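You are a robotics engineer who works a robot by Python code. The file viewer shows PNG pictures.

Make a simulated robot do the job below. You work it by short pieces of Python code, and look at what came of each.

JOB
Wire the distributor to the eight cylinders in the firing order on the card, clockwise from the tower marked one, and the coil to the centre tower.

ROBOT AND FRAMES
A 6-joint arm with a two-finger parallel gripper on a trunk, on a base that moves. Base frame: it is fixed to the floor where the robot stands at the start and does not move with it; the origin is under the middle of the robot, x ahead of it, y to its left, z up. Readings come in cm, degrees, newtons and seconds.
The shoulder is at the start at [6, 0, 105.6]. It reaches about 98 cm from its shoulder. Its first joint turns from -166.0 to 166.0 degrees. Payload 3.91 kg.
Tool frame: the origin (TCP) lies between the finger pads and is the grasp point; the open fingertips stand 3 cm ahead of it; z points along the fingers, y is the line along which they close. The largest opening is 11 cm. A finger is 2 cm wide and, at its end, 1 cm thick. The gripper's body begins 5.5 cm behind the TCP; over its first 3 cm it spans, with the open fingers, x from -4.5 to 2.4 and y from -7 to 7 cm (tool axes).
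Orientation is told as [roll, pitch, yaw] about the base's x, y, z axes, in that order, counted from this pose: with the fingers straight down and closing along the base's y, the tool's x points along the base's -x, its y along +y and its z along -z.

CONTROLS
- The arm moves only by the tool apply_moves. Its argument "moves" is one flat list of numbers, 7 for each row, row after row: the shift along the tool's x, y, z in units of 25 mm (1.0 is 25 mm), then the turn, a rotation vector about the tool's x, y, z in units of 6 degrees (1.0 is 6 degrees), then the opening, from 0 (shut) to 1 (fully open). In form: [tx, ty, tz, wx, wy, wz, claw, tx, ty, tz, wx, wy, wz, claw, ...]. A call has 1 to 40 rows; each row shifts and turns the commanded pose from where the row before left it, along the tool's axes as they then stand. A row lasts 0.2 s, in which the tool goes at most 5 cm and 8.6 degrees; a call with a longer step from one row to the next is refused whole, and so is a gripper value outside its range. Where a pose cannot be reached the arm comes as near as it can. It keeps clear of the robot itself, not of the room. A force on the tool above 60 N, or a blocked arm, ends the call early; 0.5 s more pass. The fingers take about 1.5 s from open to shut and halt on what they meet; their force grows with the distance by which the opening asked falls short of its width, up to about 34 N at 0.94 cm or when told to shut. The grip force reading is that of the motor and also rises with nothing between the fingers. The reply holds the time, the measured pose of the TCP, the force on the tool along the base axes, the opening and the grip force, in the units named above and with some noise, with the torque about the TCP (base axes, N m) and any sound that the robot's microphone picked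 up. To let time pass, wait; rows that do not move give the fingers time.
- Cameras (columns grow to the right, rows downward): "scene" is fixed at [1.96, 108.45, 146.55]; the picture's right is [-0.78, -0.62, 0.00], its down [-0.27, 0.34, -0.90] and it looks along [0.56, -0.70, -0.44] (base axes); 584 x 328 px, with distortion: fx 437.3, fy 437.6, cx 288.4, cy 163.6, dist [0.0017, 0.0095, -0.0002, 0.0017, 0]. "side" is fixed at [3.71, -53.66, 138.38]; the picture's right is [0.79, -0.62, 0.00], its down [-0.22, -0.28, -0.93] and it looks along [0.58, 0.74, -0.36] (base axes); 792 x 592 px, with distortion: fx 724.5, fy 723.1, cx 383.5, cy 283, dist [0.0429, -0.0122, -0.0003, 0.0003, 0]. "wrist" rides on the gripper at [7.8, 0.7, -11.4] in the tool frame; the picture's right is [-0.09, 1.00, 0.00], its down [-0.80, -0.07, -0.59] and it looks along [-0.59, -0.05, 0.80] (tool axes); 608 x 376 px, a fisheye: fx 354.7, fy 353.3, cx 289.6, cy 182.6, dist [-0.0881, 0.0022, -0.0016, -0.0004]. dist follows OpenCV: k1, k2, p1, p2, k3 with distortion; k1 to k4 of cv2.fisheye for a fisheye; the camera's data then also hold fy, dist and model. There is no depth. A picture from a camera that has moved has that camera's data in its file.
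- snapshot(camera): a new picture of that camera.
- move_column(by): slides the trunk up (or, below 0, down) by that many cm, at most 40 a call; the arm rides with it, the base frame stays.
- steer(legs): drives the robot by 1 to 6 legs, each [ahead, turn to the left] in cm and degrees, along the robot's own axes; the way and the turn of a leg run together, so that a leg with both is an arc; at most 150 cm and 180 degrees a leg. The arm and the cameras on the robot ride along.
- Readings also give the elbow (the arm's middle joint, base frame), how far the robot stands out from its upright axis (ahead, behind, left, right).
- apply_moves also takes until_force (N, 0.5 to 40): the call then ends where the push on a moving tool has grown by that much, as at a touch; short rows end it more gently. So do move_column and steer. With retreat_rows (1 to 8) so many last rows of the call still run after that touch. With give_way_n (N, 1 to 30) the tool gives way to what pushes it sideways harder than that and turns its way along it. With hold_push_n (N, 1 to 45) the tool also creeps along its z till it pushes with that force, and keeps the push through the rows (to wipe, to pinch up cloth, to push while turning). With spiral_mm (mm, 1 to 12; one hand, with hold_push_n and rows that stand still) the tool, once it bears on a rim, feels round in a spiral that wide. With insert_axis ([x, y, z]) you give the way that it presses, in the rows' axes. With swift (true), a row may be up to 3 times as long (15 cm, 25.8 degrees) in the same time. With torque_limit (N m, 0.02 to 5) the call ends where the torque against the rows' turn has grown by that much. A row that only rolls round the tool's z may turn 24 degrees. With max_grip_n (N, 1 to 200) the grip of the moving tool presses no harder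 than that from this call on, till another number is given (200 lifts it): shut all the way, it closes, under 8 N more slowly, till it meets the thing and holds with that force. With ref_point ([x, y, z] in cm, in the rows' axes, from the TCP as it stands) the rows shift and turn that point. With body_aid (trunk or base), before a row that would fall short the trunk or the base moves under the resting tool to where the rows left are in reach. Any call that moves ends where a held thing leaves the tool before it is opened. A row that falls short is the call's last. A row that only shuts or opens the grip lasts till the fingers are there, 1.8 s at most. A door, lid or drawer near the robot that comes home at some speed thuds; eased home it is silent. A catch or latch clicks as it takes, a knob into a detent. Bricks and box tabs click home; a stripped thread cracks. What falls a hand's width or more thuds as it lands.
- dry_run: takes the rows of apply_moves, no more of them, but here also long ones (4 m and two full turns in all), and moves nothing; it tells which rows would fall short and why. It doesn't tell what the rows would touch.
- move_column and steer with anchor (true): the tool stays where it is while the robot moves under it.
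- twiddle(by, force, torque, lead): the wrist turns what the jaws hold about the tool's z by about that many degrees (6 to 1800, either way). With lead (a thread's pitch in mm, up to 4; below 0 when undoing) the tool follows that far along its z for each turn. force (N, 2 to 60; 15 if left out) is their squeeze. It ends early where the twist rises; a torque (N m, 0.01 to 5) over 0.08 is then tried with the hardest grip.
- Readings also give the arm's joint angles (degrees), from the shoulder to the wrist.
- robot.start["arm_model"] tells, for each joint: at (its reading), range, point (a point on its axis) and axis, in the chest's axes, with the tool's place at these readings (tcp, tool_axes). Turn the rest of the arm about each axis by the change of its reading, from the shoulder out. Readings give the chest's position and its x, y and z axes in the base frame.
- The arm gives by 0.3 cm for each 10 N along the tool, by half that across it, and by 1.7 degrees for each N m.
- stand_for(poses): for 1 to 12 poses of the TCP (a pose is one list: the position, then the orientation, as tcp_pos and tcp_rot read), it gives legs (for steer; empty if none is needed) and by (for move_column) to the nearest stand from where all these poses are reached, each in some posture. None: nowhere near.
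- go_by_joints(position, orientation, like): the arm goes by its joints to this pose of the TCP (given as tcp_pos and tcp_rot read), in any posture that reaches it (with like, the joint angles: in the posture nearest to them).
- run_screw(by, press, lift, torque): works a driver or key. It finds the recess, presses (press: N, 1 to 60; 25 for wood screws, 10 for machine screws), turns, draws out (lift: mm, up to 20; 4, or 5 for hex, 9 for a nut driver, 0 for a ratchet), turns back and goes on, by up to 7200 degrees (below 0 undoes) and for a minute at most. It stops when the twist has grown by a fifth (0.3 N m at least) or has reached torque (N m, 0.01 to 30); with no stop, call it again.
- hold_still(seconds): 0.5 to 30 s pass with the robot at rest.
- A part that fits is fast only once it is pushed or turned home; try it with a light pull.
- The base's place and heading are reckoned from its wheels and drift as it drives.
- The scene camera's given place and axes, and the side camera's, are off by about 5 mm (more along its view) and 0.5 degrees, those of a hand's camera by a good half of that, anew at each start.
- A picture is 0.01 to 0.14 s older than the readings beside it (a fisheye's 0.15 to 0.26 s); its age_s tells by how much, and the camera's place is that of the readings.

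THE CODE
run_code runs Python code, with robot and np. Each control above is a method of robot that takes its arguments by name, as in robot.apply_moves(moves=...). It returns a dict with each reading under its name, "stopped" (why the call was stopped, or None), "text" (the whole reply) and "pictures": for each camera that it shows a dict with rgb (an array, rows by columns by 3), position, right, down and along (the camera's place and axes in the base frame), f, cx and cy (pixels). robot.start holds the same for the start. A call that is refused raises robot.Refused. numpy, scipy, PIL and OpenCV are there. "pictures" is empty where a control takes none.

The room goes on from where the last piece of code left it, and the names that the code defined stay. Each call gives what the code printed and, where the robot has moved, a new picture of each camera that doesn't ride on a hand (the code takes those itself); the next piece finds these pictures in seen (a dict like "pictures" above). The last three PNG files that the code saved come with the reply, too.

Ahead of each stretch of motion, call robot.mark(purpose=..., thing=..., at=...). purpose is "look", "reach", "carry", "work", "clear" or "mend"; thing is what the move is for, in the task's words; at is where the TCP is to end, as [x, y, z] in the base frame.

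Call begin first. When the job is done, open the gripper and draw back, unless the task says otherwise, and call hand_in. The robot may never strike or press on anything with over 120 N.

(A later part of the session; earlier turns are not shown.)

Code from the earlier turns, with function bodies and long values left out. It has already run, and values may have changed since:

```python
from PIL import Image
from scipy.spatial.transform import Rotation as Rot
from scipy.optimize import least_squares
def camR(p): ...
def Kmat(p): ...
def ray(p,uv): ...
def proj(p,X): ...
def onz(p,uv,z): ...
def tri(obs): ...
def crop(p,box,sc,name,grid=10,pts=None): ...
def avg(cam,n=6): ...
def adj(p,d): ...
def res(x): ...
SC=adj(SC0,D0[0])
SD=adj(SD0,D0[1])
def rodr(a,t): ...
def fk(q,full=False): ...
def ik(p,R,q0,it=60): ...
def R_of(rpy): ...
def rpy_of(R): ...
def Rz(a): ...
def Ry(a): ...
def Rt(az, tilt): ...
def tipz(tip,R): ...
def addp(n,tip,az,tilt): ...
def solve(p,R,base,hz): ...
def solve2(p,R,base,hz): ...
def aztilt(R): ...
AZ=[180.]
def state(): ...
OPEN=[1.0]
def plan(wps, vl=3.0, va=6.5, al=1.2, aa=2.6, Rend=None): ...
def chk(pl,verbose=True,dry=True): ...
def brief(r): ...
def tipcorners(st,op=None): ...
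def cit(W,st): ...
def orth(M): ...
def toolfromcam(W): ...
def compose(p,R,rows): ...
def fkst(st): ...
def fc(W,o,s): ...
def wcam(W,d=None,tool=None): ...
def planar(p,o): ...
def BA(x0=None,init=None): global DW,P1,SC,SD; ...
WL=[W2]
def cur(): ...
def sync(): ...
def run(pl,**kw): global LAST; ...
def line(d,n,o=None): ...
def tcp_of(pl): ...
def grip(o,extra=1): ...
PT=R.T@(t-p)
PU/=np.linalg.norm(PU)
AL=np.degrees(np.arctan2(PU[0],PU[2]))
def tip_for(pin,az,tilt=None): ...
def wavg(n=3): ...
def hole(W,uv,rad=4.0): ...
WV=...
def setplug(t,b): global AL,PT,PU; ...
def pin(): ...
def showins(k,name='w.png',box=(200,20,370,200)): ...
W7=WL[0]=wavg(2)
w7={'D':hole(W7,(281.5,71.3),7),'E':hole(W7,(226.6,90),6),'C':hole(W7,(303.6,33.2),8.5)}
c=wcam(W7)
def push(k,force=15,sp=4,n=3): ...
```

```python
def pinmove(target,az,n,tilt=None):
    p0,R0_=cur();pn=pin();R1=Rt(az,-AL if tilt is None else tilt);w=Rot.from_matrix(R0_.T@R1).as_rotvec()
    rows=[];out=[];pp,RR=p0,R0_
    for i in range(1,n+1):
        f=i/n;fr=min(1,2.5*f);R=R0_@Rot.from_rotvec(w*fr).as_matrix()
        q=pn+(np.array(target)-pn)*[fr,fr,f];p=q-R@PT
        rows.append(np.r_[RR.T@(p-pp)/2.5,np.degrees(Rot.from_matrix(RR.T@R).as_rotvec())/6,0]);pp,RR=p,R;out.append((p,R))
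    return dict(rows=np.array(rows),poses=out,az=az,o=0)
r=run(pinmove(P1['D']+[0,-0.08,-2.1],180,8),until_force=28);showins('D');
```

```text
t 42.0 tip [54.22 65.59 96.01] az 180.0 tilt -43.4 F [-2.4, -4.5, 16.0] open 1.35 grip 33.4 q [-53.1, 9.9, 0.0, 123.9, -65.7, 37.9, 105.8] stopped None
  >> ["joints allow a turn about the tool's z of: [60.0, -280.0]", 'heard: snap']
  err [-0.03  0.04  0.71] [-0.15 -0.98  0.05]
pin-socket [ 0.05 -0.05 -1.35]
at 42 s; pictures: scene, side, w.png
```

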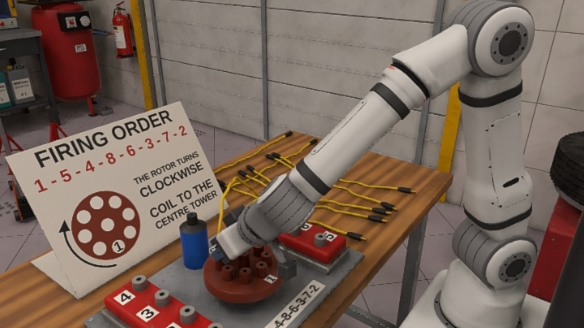

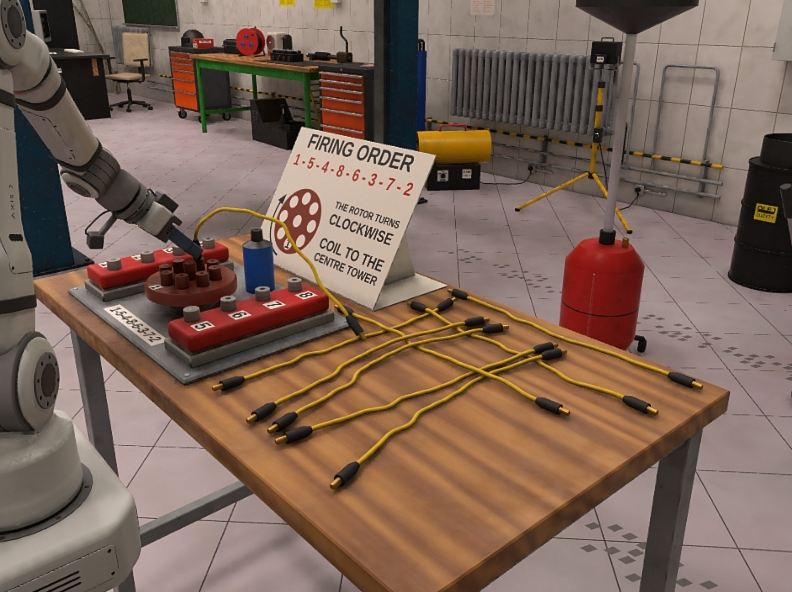

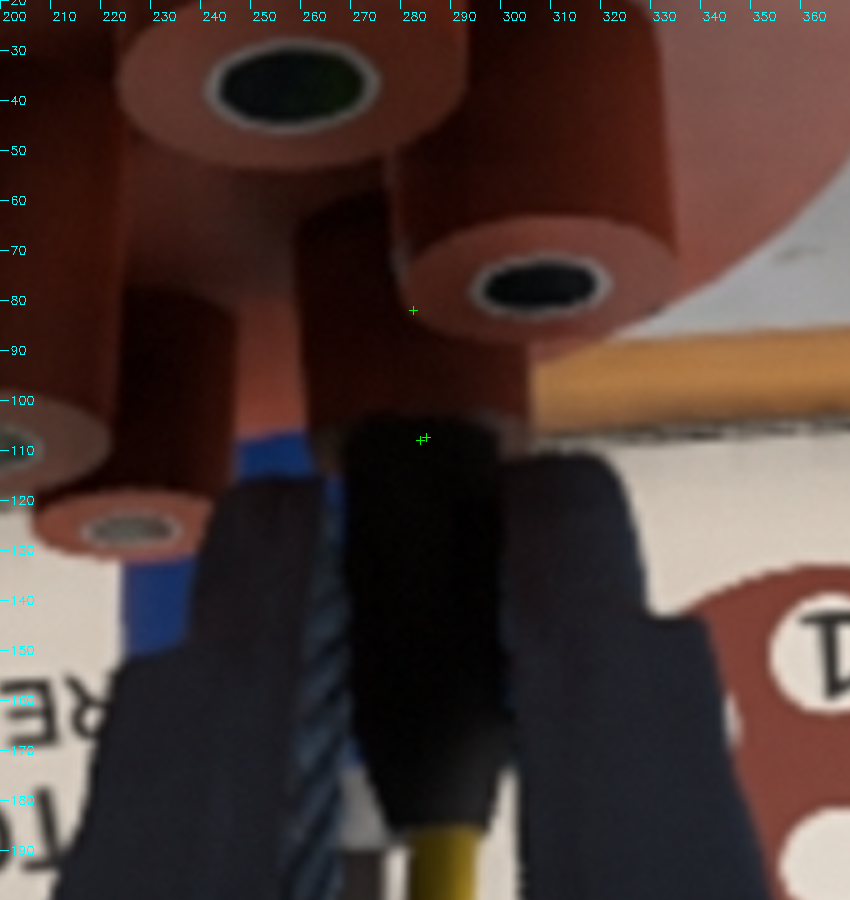

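```python
pl=line([0,0,0.9],2);pl['rows']=np.r_[pl['rows'],np.zeros((2,7))];pl['poses']=None
r=run(pl);print(pin()-P1['D'])
SD8=avg('side',3);SC8=avg('scene',3)
a=crop(SD8,(300,270,400,360),8,None,10);b=crop(SC8,(215,160,315,250),8,None,10)
Image.fromarray(np.hstack([a,b])).save('b.png')
```

```text
t 42.8 tip [54.13 65.65 95.92] az 180.1 tilt -42.4 F [-3.6, -3.2, -0.9] open 1.35 grip 33.9 q [-52.8, 9.7, 0.0, 123.6, -63.8, 37.8, 103.7] stopped None
  >> ['mean force: [-2.66, -3.06, -1.26]', "joints allow a turn about the tool's z of: [60.0, -270.0]"]
[-0.08 -0.01 -1.44]
at 43 s; pictures: scene, side, b.png
```

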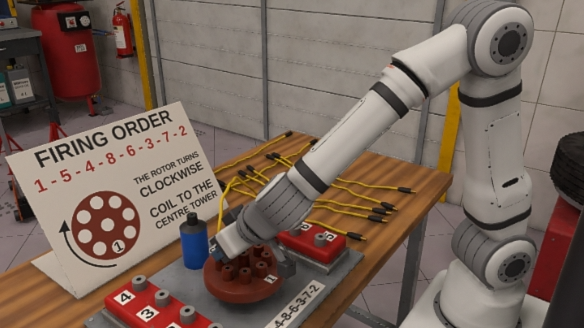

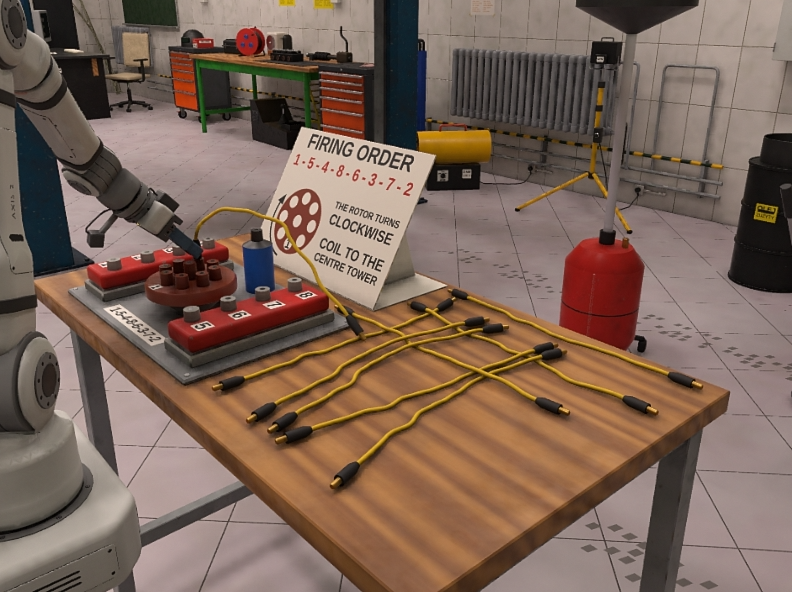

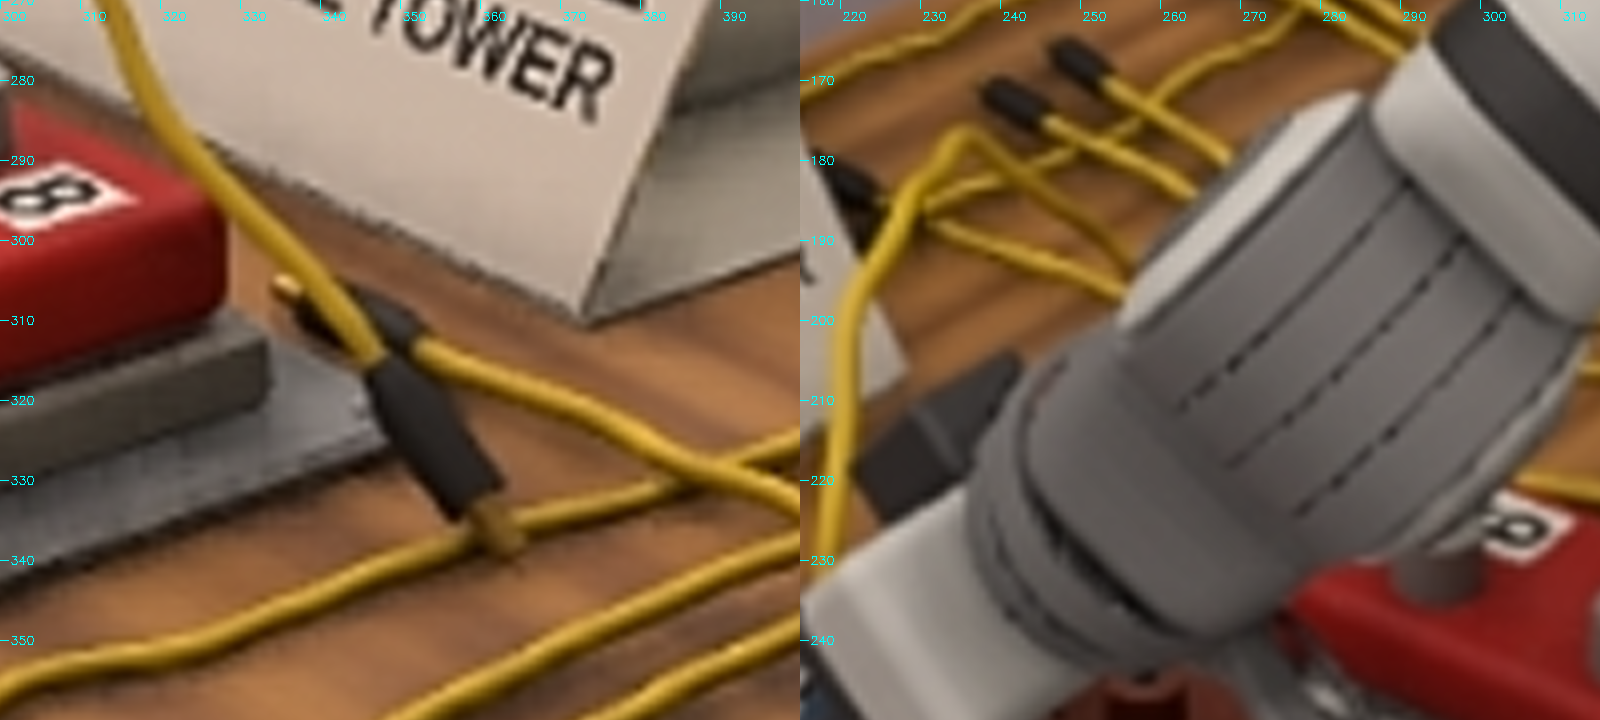

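```python
tt=onz(SD,(364,338.5),86.45);print(tt)
d=ray(SD,(346.5,315.5));o=SD['position'];s=(tt-o)@d;h=np.sqrt(max(0,4.97**2-np.linalg.norm(o+s*d-tt)**2))
for sg in(-1,1): bb=o+(s+sg*h)*d;uu=(tt-bb)/4.97;print(bb,np.degrees(np.arctan2(uu[1],uu[0])),np.degrees(np.arcsin(uu[2])))
def release(wps,o=2.6,pre=None,**kw):
    # open in place, then follow the path
    OPEN[0]=o/11;pl=plan(wps,**kw)
    first=np.r_[0,0,0,0,0,0,o/11]
    if pre is not None: first[:3]=cur()[1].T@np.array(pre,float)/2.5
    chk(pl,dry=False);pl['rows']=np.r_[[first],[np.r_[np.zeros(6),o/11]],pl['rows']];return pl
tip0,az0,t0=state();z=cur()[1][:,2]
pl=release([(tip0-z*5,180,t0),((48,58,108),200,-35),((55,42,109),250,-18,3.2)],pre=[0,0,-0.25])
robot.mark(purpose='clear',thing='first lead, plug seated in the tower',at=tcp_of(pl))
run(pl);W9=WL[0]
SD9=avg('side',2);SC9=avg('scene',3)
crop(W9,(0,0,608,260),2.7,'w.png',50);crop(SC9,(200,150,320,270),8,'b.png',10);
```

```text
[68.2  33.9  86.45]
[66.06 35.73 90.54] -40.52433355276446 -55.480776507966084
[67.52 37.83 89.42] -80.08446125487924 -36.73708610827818
rows 16 qmin [-57. -19. 109. -64.  38. -73.] qmax [ -1.  10. 127.  19.  69. 104.] maxstep [ 7.  5.  4. 12.  5. 20.] end [ -1.  -4. 109.  18.  69. -73.] ikerr 0.000
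t 47.6 tip [ 55.11  41.84 108.72] az 250.1 tilt -18.7 F [-0.2, -0.1, -0.7] open 3.14 grip 0.1 q [-1.1, -4.2, 0.0, 109.6, 18.4, 68.0, -73.5] stopped None
  >> ["joints allow a turn about the tool's z of: [240.0, -90.0]"]
  err [ 0.08 -0.18 -0.29] [ 0.52 -0.54  0.06]
at 48 s; pictures: scene, side, w.png, b.png
```

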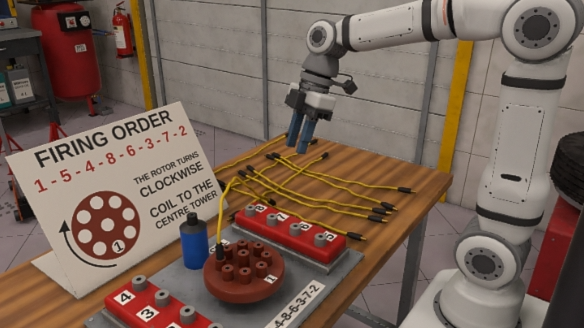

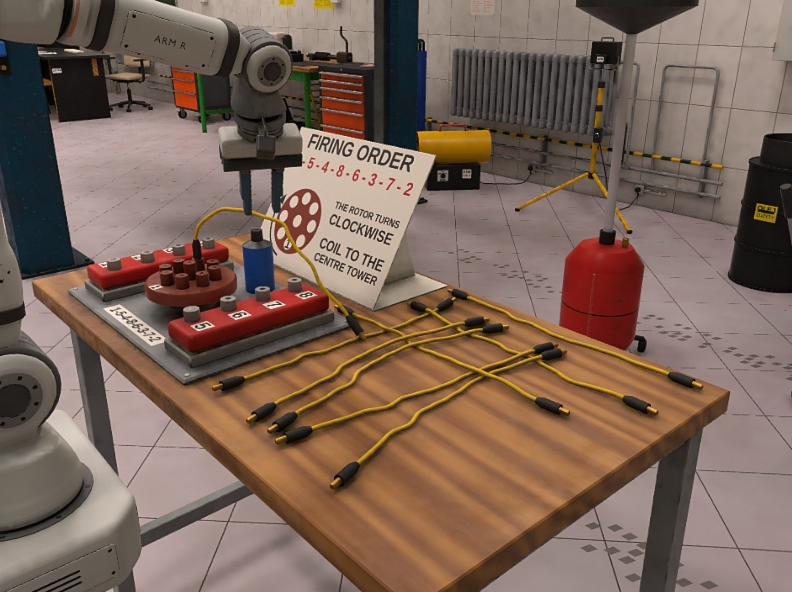

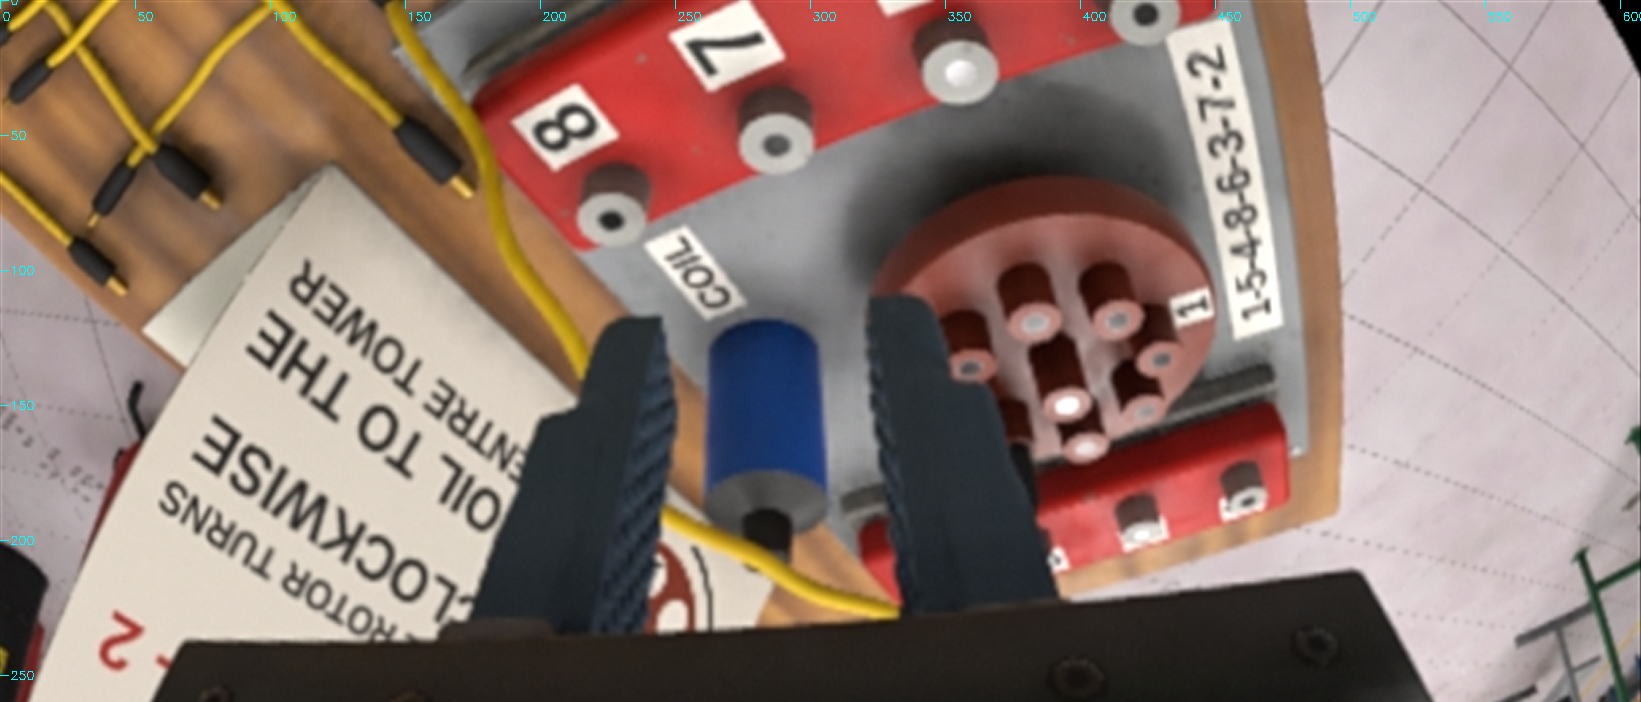

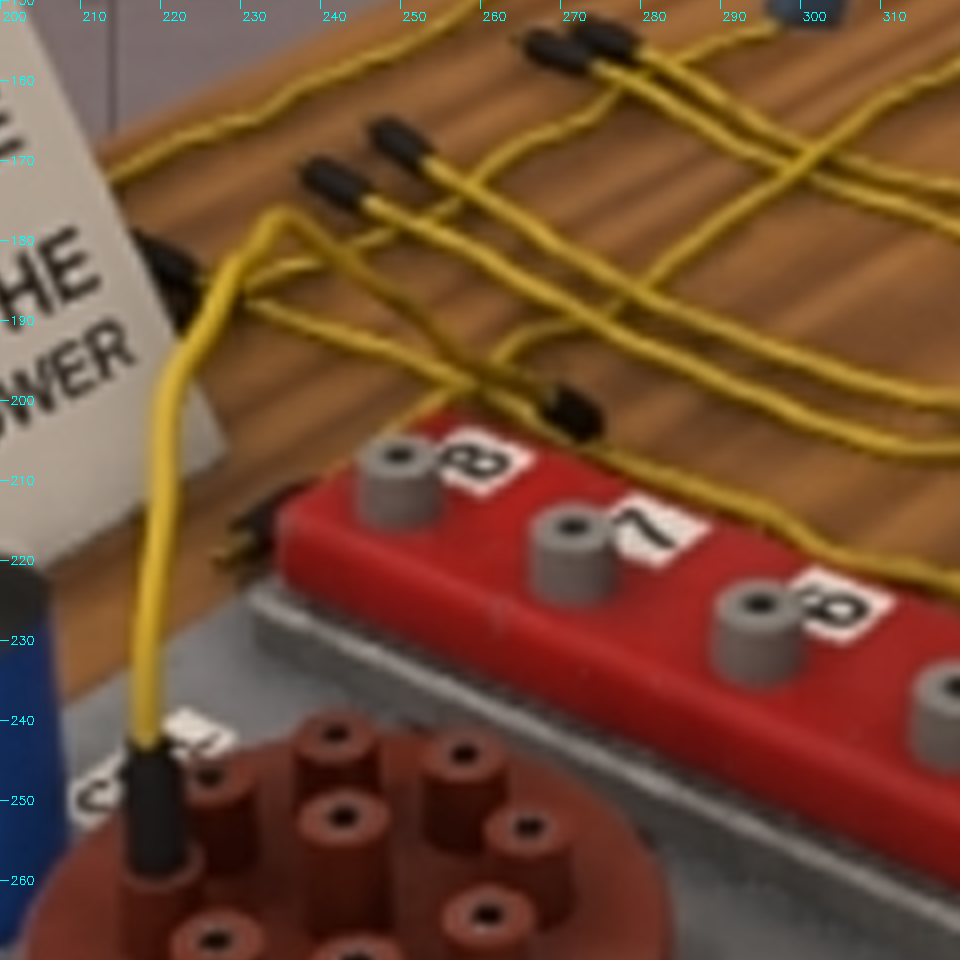

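```python
sync();print(state())
a=crop(SD9,(330,300,380,350),16,None,10);b=crop(SC9,(248,180,298,230),16,None,10)
Image.fromarray(np.hstack([a,b])).save('b.png')
print(tri([(SD,(346.5,315.5)),(SC,(269.7,200.2))]),tri([(SD,(346.5,315.5)),(SC,(269.7,200.2)),(wcam(W9),(146.5,3))]))
print(tri([(SD,(359,333)),(SC,(273,203))]),proj(SC,tt))
```

```text
(array([ 55.11,  41.84, 108.72]), np.float64(250.060279216508), np.float64(-18.670181200593923))
(array([66.98, 37.19, 89.66]), [array([-0.5,  0.7]), array([-0.3, -0.5])]) (array([67.06, 37.27, 89.69]), [array([-0.4,  0.2]), array([-0.7, -0.6]), array([ 0.8, -1.7])])
(array([67.87, 34.81, 87.23]), [array([ 0. , -0.1]), array([0., 0.])]) [274.32 203.78]
at 48 s; pictures: b.png
```

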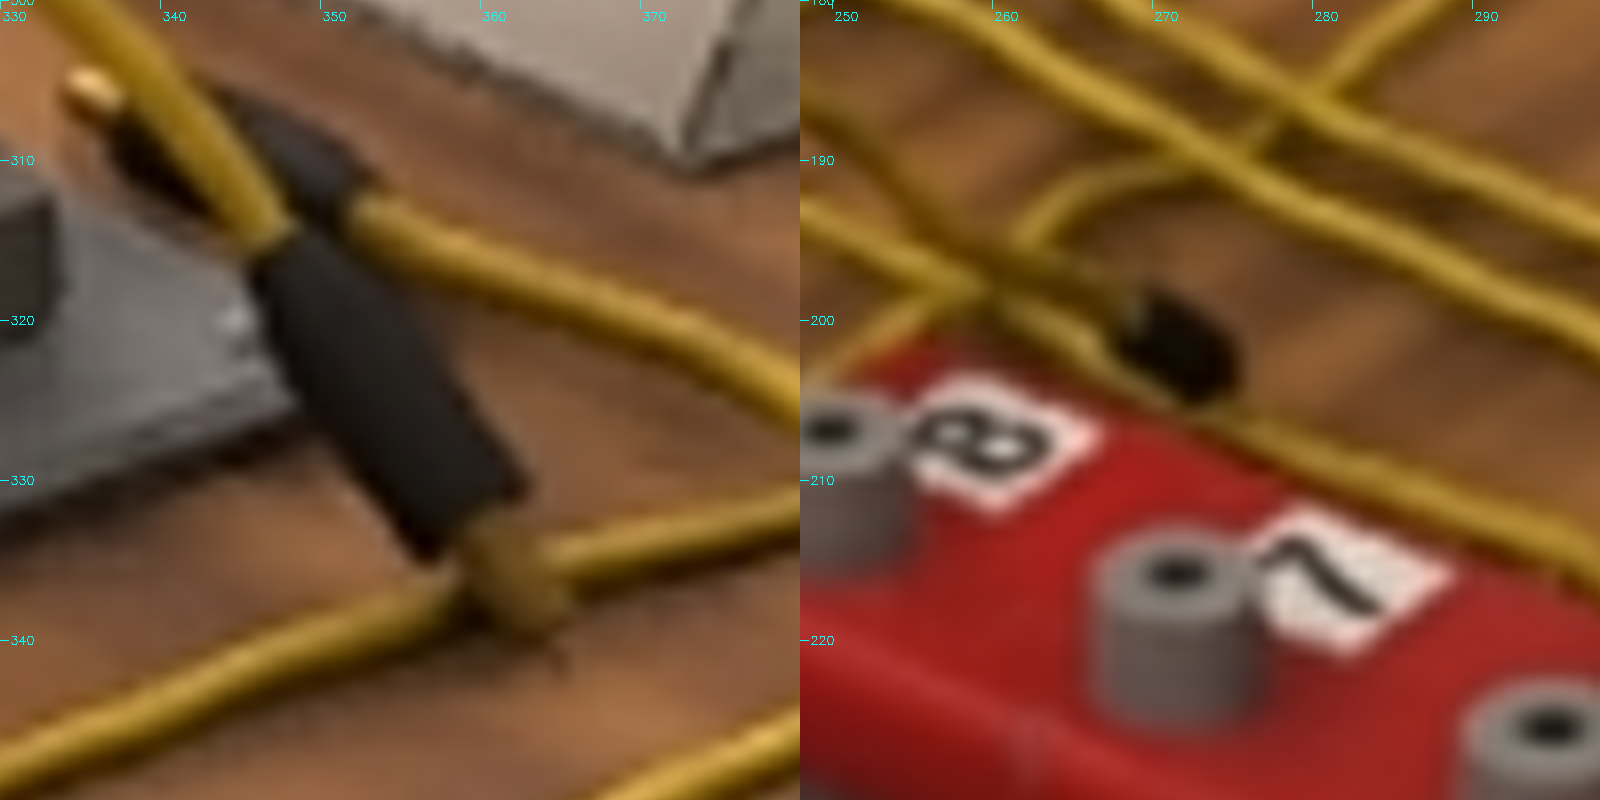

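```python
def graspof(t,b,alpha=45,s=2.62,d=0.2,azn=None,zmin=86.1+0.08,daz=0):
    t=np.array(t,float);u=t-b;u/=np.linalg.norm(u);az=np.degrees(np.arctan2(u[1],u[0]))+daz;pit=np.degrees(np.arcsin(-u[2]))
    az+=360*round(((AZ[0] if azn is None else azn)-az)/360);tilt=90-pit-alpha
    n=np.array([0,0,-1.])+u*u[2];n/=np.linalg.norm(n)
    g=t-u*s+n*d;low=g[2]-abs(np.sin(np.radians(tilt)))
    if low<zmin: g=g+n*(zmin-low)/n[2]
    print('grasp',g,'az %.1f tilt %.1f pitch %.1f depth %.2f'%(az,tilt,pit,(g-t)@n));return g,az,tilt
t,b=np.array([68.2,33.9,86.45]),np.array([67.0,37.2,89.67])
g,az,ti=graspof(t,b,50)
pl=plan([((63.5,35.5,102),278,-8),(g+[0.2,-0.5,4.5],az,ti)]);chk(pl,dry=False)
robot.mark(purpose='reach',thing='first lead, plug for cylinder 8',at=(g-3*Rt(az,ti)[:,2]).tolist())
run(pl);W10=WL[0]
def showplug(t,b,box=(200,0,370,200),name='w.png'):
    c=wcam(WL[0]);print('proj',proj(c,[t,b]).round(1).tolist());crop(c,box,5,name,10,pts=proj(c,[t,b]))
showplug(t,b)
```

```text
grasp [67.49 35.84 88.07] az 290.0 tilt -2.5 pitch 42.5 depth 0.20
rows 10 qmin [  -1.   -4.   97.    3.   59. -110.] qmax [  3.  24. 110.  18.  72. -74.] maxstep [1. 4. 3. 2. 3. 6.] end [   0.   24.   98.    3.   59. -110.] ikerr 0.000
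t 50.1 tip [67.61 35.4  92.56] az 290.0 tilt -2.8 F [0.3, 0.3, 0.0] open 3.14 grip 0.0 q [0.3, 23.9, 0.0, 97.5, 2.9, 60.0, -110.1] stopped None
  >> ["joints allow a turn about the tool's z of: [280.0, -60.0]"]
  err [-0.06  0.06 -0.02] [0.15 0.51 0.04]
proj [[281.5, 55.2], [287.3, 134.3]]
at 50 s; pictures: scene, side, w.png
```

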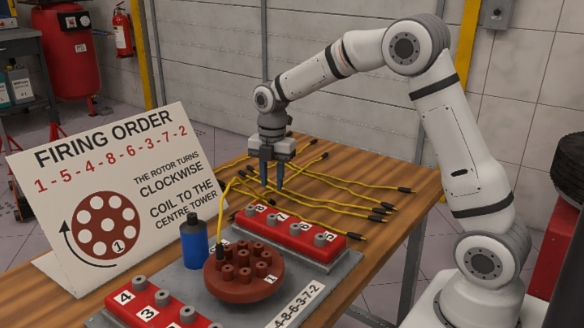

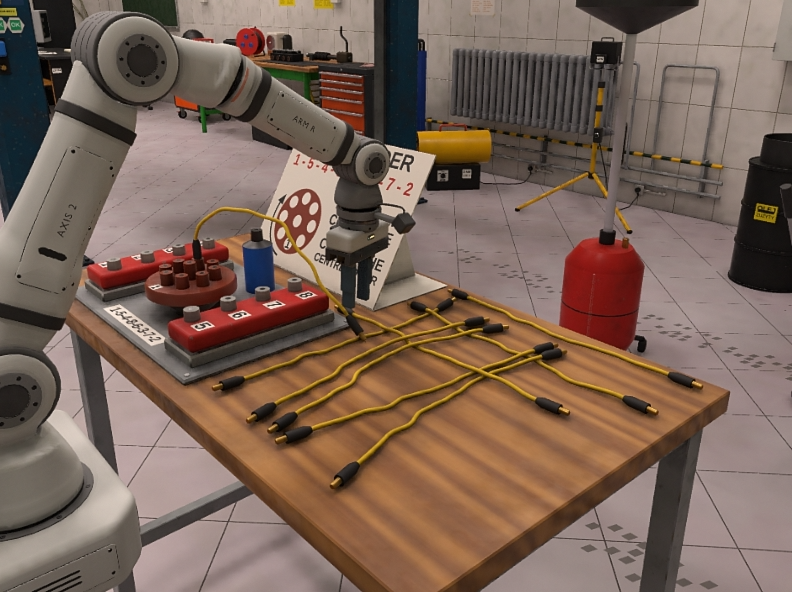

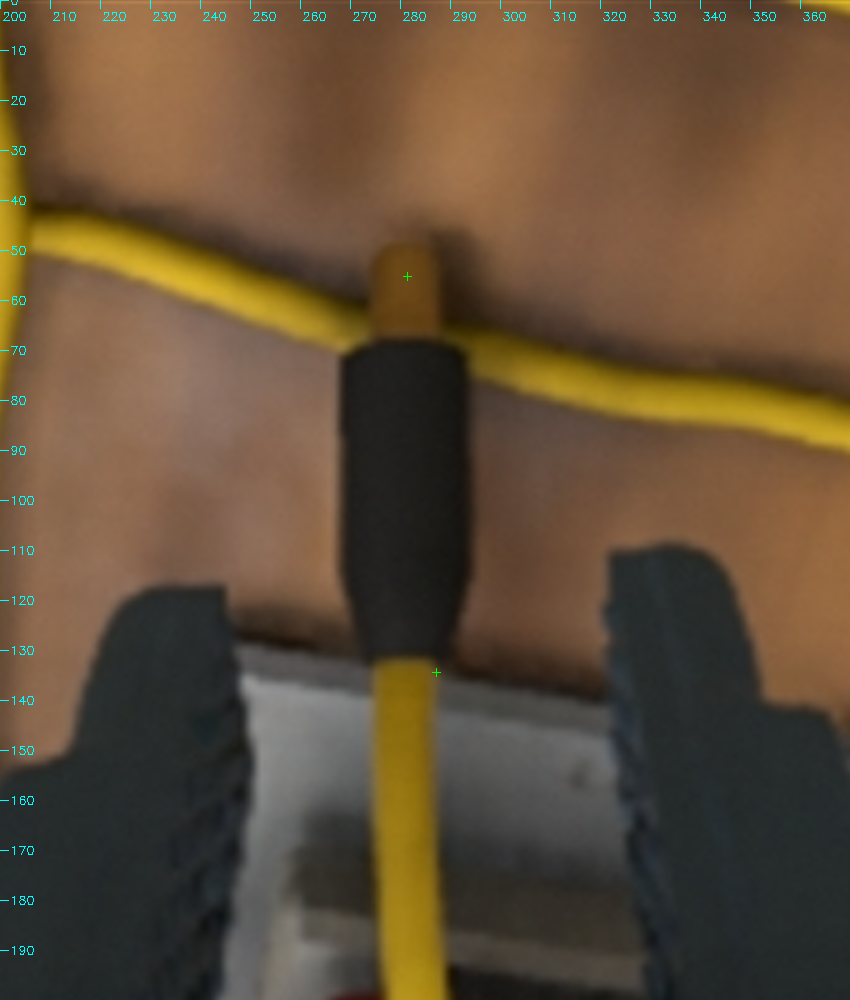

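```python
PL=4.97
def fitplug(obs,t0,b0,flat=None):
    # obs: (camera, distance from the pin tip, uv, sigma px)
    def f(x):
        t=x[:3];u=x[3:]/np.linalg.norm(x[3:])
        r=[(proj(c,t-u*s)-np.array(uv))/sg for c,s,uv,sg in obs]+[[np.linalg.norm(x[3:])-1]]
        if flat is not None: r.append([((t-u*2.7)[2]-86.82)/flat,(u[2]+0.02)/(flat*0.4)])
        return np.concatenate(r)
    u0=np.array(t0)-b0;so=least_squares(f,np.r_[t0,u0/np.linalg.norm(u0)]);t=so.x[:3];u=so.x[3:]/np.linalg.norm(so.x[3:])
    print('tip',t,'back',t-u*PL,'res',so.fun.round(1));return t,t-u*PL
c=wcam(W10)
t,b=fitplug([(c,0,(281.2,49.3),.7),(c,PL,(281,132.2),.7),(SD,0,(363.8,338.5),.8),(SD,PL,(346.8,315.3),.6),(SC,PL,(269.7,200.2),.8)],t,b)
g,az,ti=graspof(t,b,50)
def take(g,az,ti,t,b,via=None,**kw):
    pl=plan(([] if via is None else via)+[(g,az,ti)],vl=1.8)
    pl['rows']=np.r_[pl['rows'],[np.r_[np.zeros(6),pl['o']]]]
    run(pl,**kw);p,R=cur();return R.T@(t-p),R.T@(b-p)
tt_,bb_=take(g,az,ti,t,b);print(tt_,bb_);showplug(t,b,(200,30,370,220))
```

```text
tip [68.29 33.58 86.37] back [67.33 37.22 89.62] res [ 0.3  0.4  0.5  0.8  2.2  1.2  1.4  1.  -1.7 -0.9  0. ]
grasp [67.75 35.62 87.93] az 284.8 tilt -0.8 pitch 40.8 depth 0.20
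t 51.6 tip [67.69 35.58 87.81] az 285.0 tilt -0.6 F [0.4, 0.7, 0.2] open 3.14 grip 0.2 q [-0.8, 26.4, 0.0, 101.5, 0.8, 51.8, -103.2] stopped None
  >> ["joints allow a turn about the tool's z of: [270.0, -70.0]"]
  err [-0.08 -0.03 -0.12] [-0.11 -0.38  0.2 ]
[ 2.11 -0.05  4.42] [-1.69 -0.08  1.21]
proj [[279.7, 77.5], [286.1, 186.6]]
at 52 s; pictures: scene, side, w.png
```

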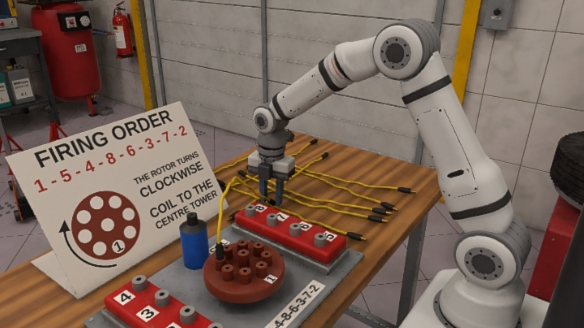

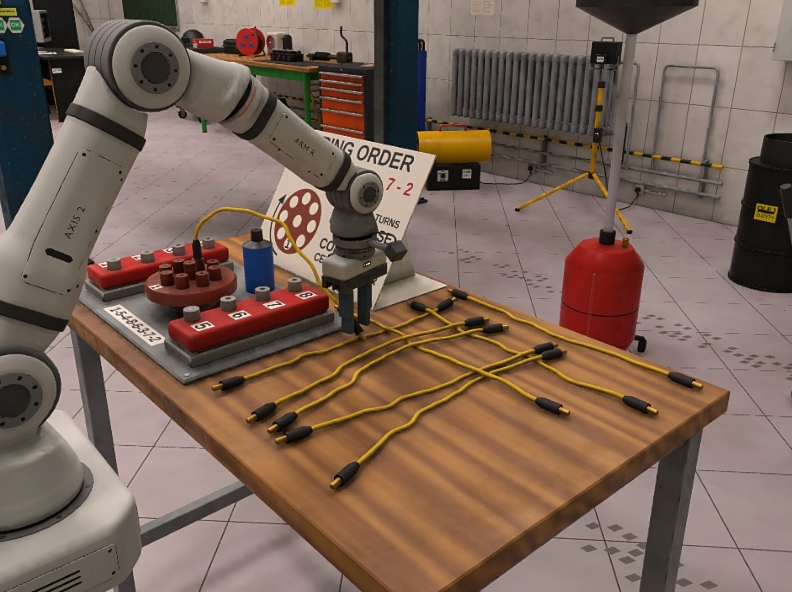

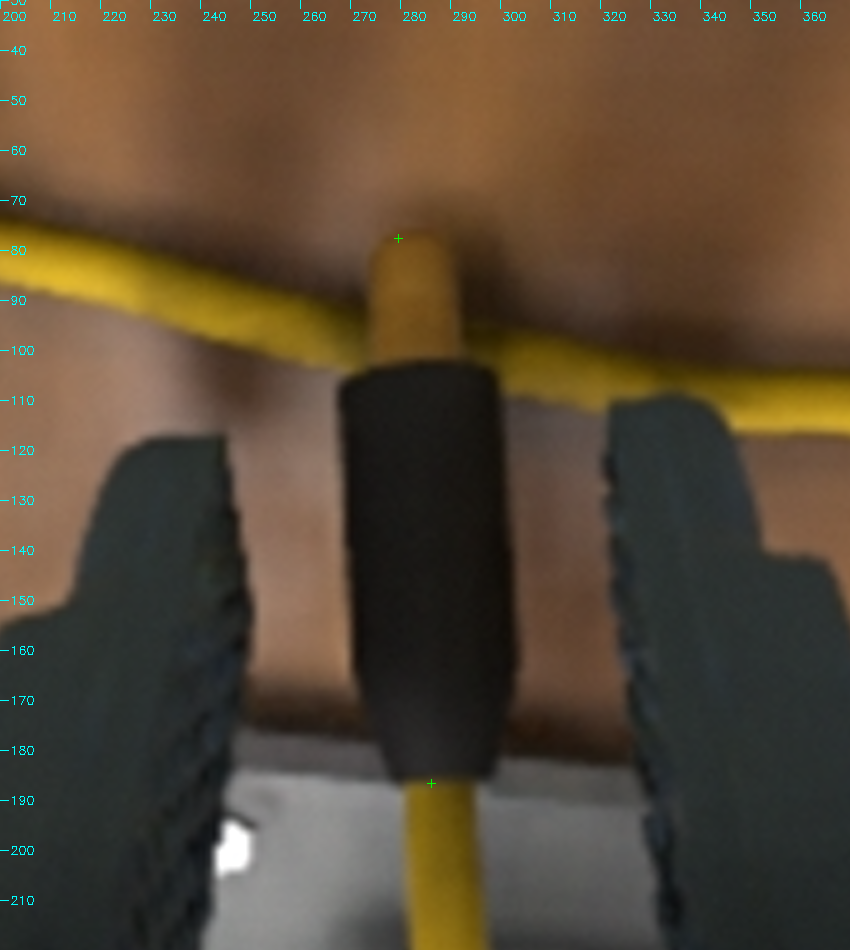

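```python
robot.mark(purpose='reach',thing='first lead, plug for cylinder 8',at=cur()[0].tolist())
r=grip(0,1)
tt_[1]=bb_[1]=0.03;setplug(tt_,bb_)
def carry(k,via,az,h=0.8,thing=None,**kw):
    S=P1[k]
    pl=plan(via+[(tip_for(S+[0,0,h],az),az,-AL)],**kw);chk(pl)
    pl['rows']=np.r_[pl['rows'],np.zeros((1,7))]
    robot.mark(purpose='carry',thing=thing or 'plug to '+k,at=(tip_for(S-[0,0,1.4],az)-3*Rt(az,-AL)[:,2]).tolist())
    return pl
S=P1['8']
if 1.2<r['opening']<1.5:
    pl=carry('8',[(g+[0.5,0.5,5],283,-8),(tip_for(S+[1.5,-2.5,3.5],277),277,-40)],275,thing='first lead to cylinder 8',vl=2.5)
    run(pl);WL[0]=wavg(2);showins('8')
    SDx=avg('side',2);p,R=cur();pp=[p+R@PT,p+R@(PT-PL*PU)];u,v=proj(SD,pin());print(proj(SD,pp))
    crop(SDx,(u-30,v-45,u+30,v+20),12,'b.png',10,pts=proj(SD,pp+[S]))
```

```text
t 52.6 tip [67.71 35.6  87.77] az 285.0 tilt -0.6 F [0.2, 0.6, 0.1] open 1.35 grip 33.8 q [-0.8, 26.5, 0.0, 101.5, 0.8, 51.8, -103.2] stopped None
  >> ['mean force: [0.16, -0.03, -0.17]', "joints allow a turn about the tool's z of: [270.0, -70.0]"]
alpha 49.79401897796382
rows 11 qmin [  -1.   21.   94.    1.   52. -126.] qmax [   5.   26.  106.   53.   73. -103.] maxstep [1. 1. 4. 7. 5. 4.] end [   5.   23.  106.   53.   72. -126.] ikerr 0.000
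every row is in reach
t 55.3 tip [63.83 48.01 97.28] az 274.7 tilt -49.9 F [0.0, 0.1, -0.5] open 1.35 grip 34.0 q [5.1, 22.9, 0.0, 105.6, 52.8, 71.5, -125.2] stopped None
  >> ["joints allow a turn about the tool's z of: [290.0, -40.0]"]
  err [0.17 0.03 0.16] [ 0.09 -0.06 -0.32]
pin-socket [0.18 0.03 0.96]
[[294.78 274.  ]
 [293.45 246.48]]
at 55 s; pictures: scene, side, w.png, b.png
```

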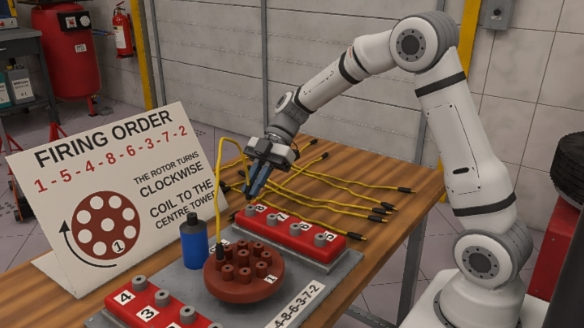

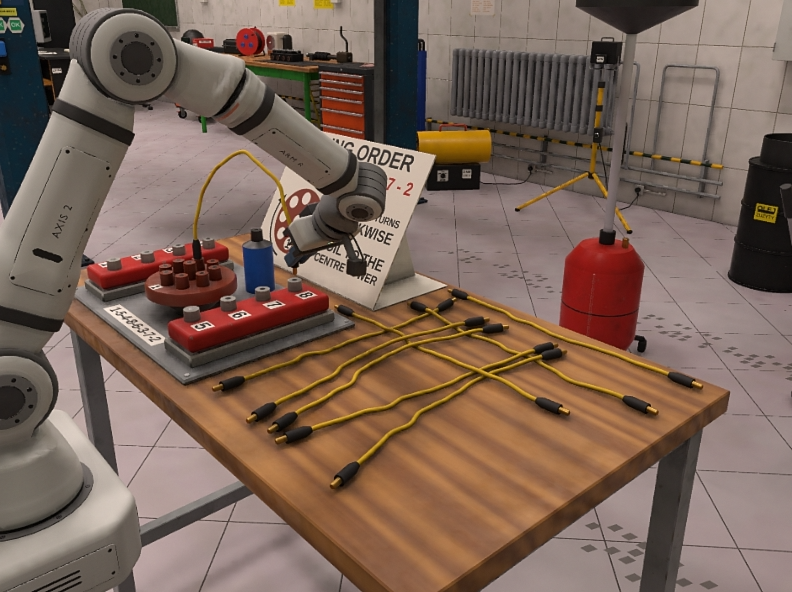

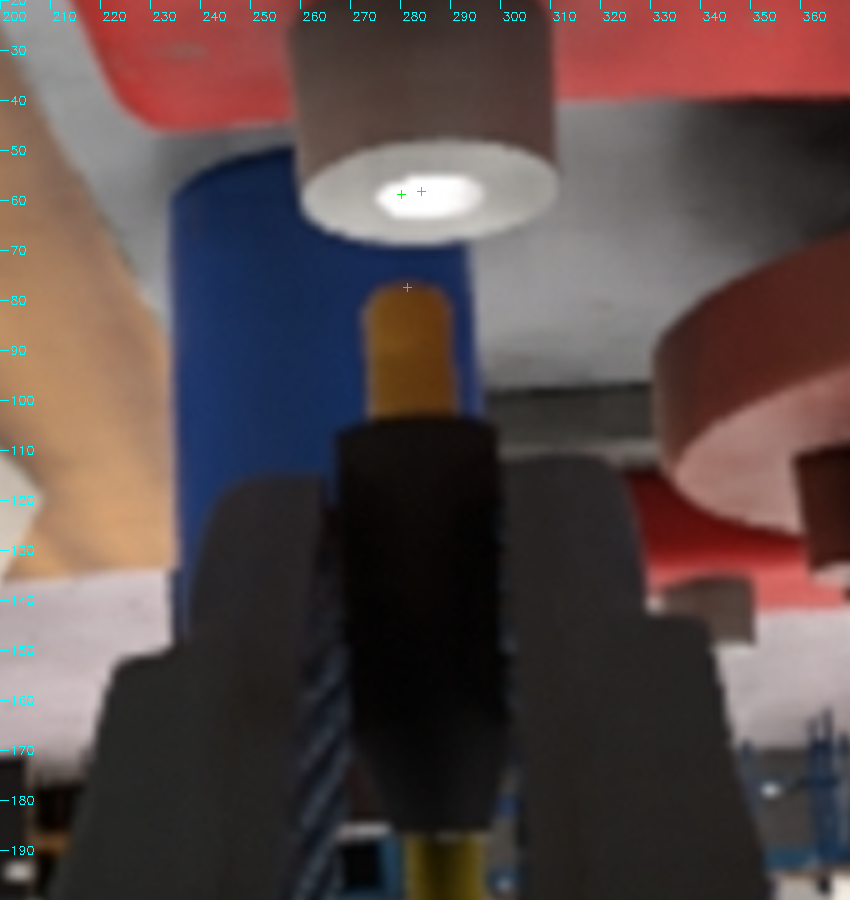

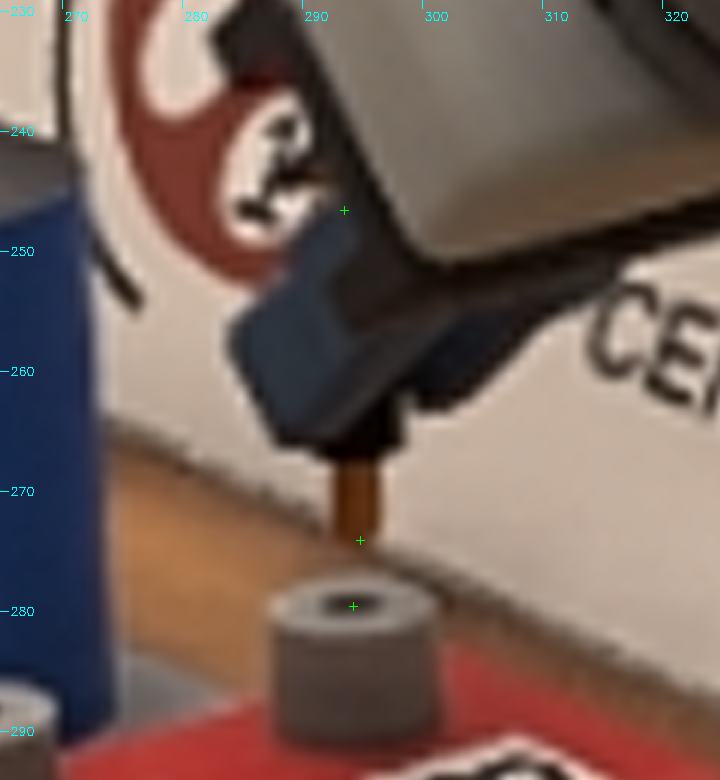

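```python
def fixedview(k,name='b.png',n=3):
    SDx=avg('side',n);SCx=avg('scene',n);S=P1[k];pn=pin();ims=[]
    for im,c in((SDx,SD),(SCx,SC)):
        u,v=np.round(proj(c,S));ims.append(crop(im,(u-18,v-28,u+18,v+10),20,None,5,pts=proj(c,[pn,S])));print(proj(c,[pn,S]).round(2).tolist())
    Image.fromarray(np.hstack(ims)).save(name)
fixedview('8')
```

```text
[[294.78, 274.0], [294.22, 279.54]]
[[249.04, 203.11], [249.87, 206.9]]
at 55 s; pictures: b.png
```

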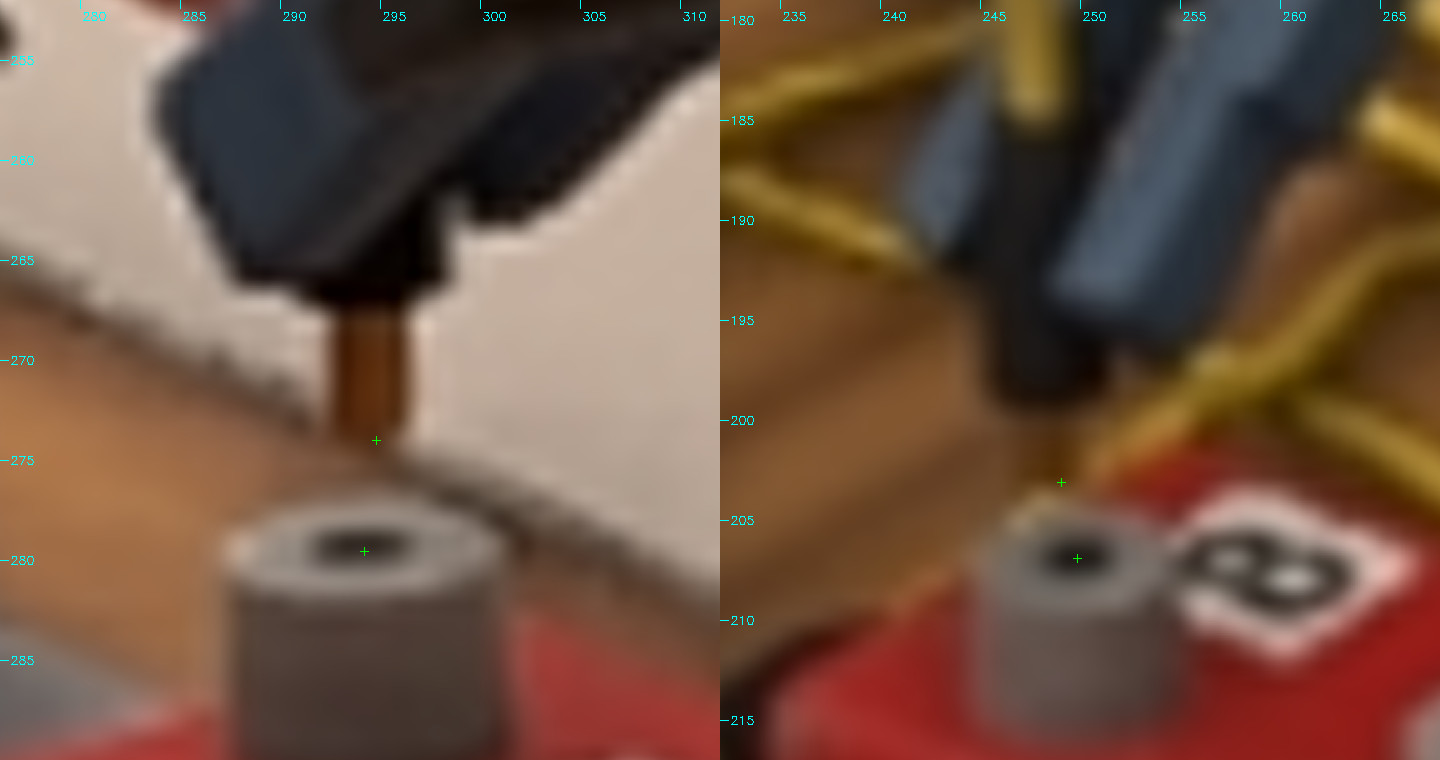

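```python
def offset(k,dw=None,dsd=None,dsc=None,prior=0.15):
    # d*: (seen - predicted) column of the pin minus the same for the hole; returns where to aim the model's pin
    pn=pin();A=[np.eye(2)/prior];B=[np.zeros(2)]
    for c,d,sg in ((wcam(WL[0]),dw,0.7),(SD,dsd,0.25),(SC,dsc,0.3)):
        if d is None: continue
        J=np.array([(proj(c,pn+e)-proj(c,pn))[0]/0.1 for e in np.eye(3)[:2]*0.1]);A.append(J[None]/sg);B.append([d/sg])
    dl=np.linalg.lstsq(np.vstack(A),np.concatenate(B),rcond=None)[0];print('delta',dl,'true offset',(pn-P1[k])[:2]+dl)
    return P1[k]-np.r_[dl,0]
def seat(k,aim,az,depth=2.2):
    robot.mark(purpose='work',thing='push the plug home in '+NAME[k],at=(cur()[0]+aim-[0,0,1.4]-pin()).tolist())
    pl=pinmove(aim+[0,0,0.25],az,3);r=run(pl);print('  off',pin()-aim)
    pl=pinmove(aim-[0,0,depth],az,7);r=run(pl,until_force=28);print('pin-socket',pin()-aim)
    global BACK
    BACK=0 if r['stopped'] else depth+(pin()-aim)[2]
    return r
NAME={**{k:'cylinder '+k for k in '12345678'},**{k:'tower %d clockwise from the one marked 1 (counted as the first)'%(i+1) for i,k in enumerate('ABCDEFGH')},'Z':'the centre tower','coil':'the coil'}
aim=offset('8',dw=(281.7-281.4)-(286-284.2),dsd=-0.1,dsc=-0.5)
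r=seat('8',aim,275);showins('8');
```

```text
delta [0.06 0.1 ] true offset [0.24 0.14]
t 56.3 tip [63.6  47.88 96.62] az 275.1 tilt -49.7 F [0.2, -0.4, 0.4] open 1.35 grip 33.6 q [5.1, 23.3, 0.0, 106.0, 52.7, 71.4, -126.1] stopped None
  >> ["joints allow a turn about the tool's z of: [290.0, -40.0]"]
  err [ 0.02 -0.    0.05] [-0.07  0.06  0.1 ]
  off [ 0.02 -0.01  0.3 ]
t 58.0 tip [63.6  47.86 95.02] az 274.9 tilt -50.5 F [1.9, -1.5, 20.3] open 1.35 grip 33.8 q [5.4, 24.8, 0.0, 107.2, 54.1, 70.0, -129.1] stopped None
  >> ["joints allow a turn about the tool's z of: [300.0, -40.0]", 'heard: snap']
  err [-0.01 -0.04  0.87] [ 0.7  -0.51 -0.05]
pin-socket [ 0.04  0.01 -1.3 ]
pin-socket [-0.02 -0.09 -1.3 ]
at 58 s; pictures: scene, side, w.png
```

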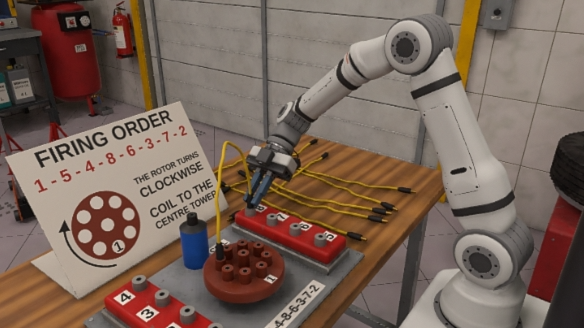

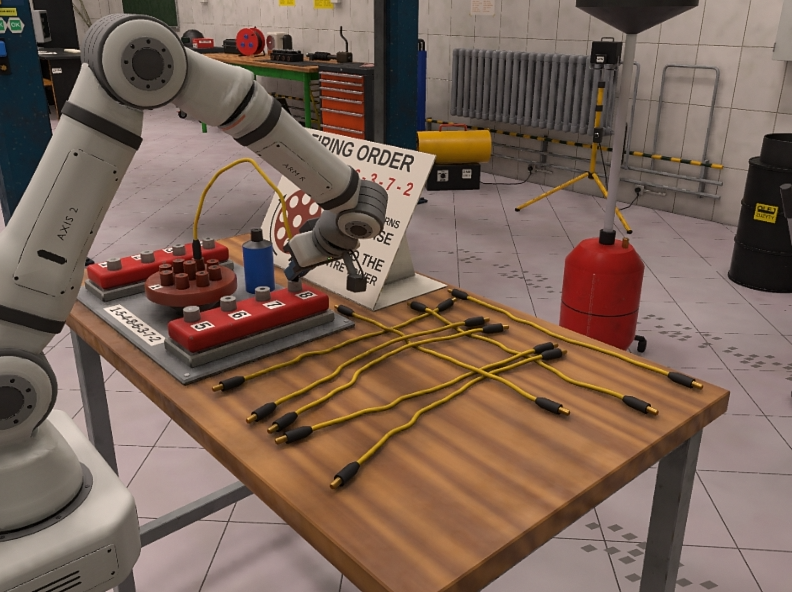

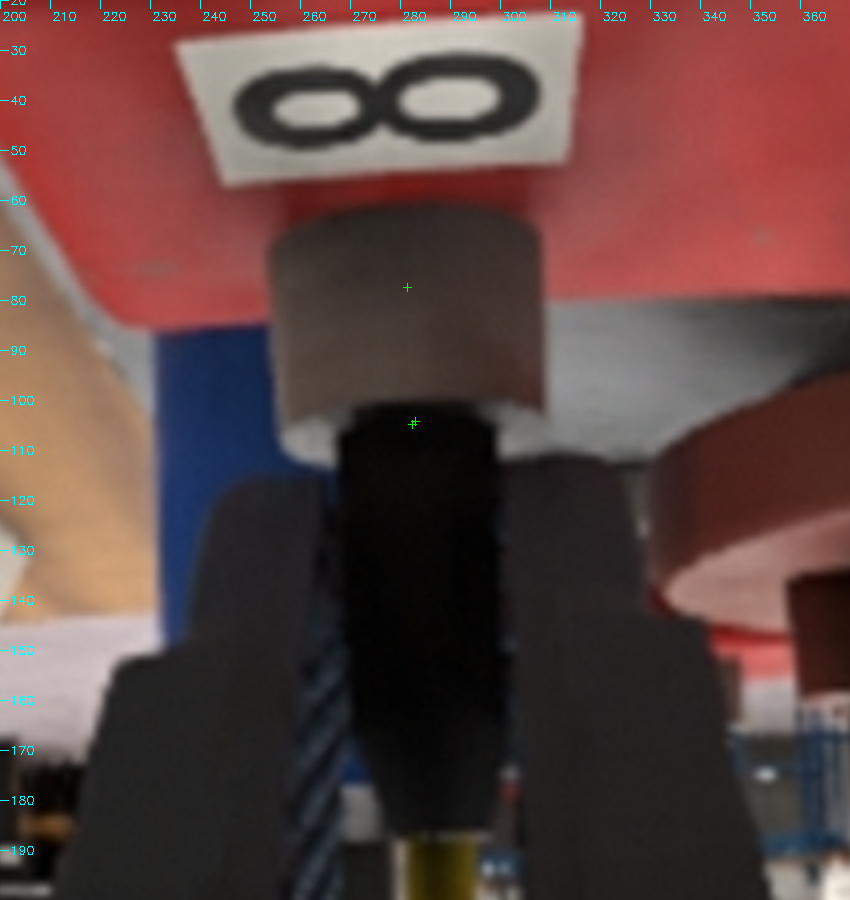

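```python
def look2(X,name='b.png',hw=40,n=2,pts=None,sc=10):
    global SDx,SCx
    SDx=avg('side',n);SCx=avg('scene',n);ims=[]
    for im,c in((SDx,SD),(SCx,SC)):
        u,v=np.round(proj(c,X));h=int(hw*0.8);ims.append(crop(im,(u-hw,v-h,u+hw,v+h),sc,None,10,pts=None if pts is None else proj(c,pts)));print('box origin',u-hw,v-h,'scale',sc,'second panel at',2*hw*sc)
    Image.fromarray(np.hstack(ims)).save(name)
look2([44,21,86.8])
```

```text
box origin 235.0 386.0 scale 10 second panel at 800
box origin 339.0 182.0 scale 10 second panel at 800
at 58 s; pictures: b.png
```

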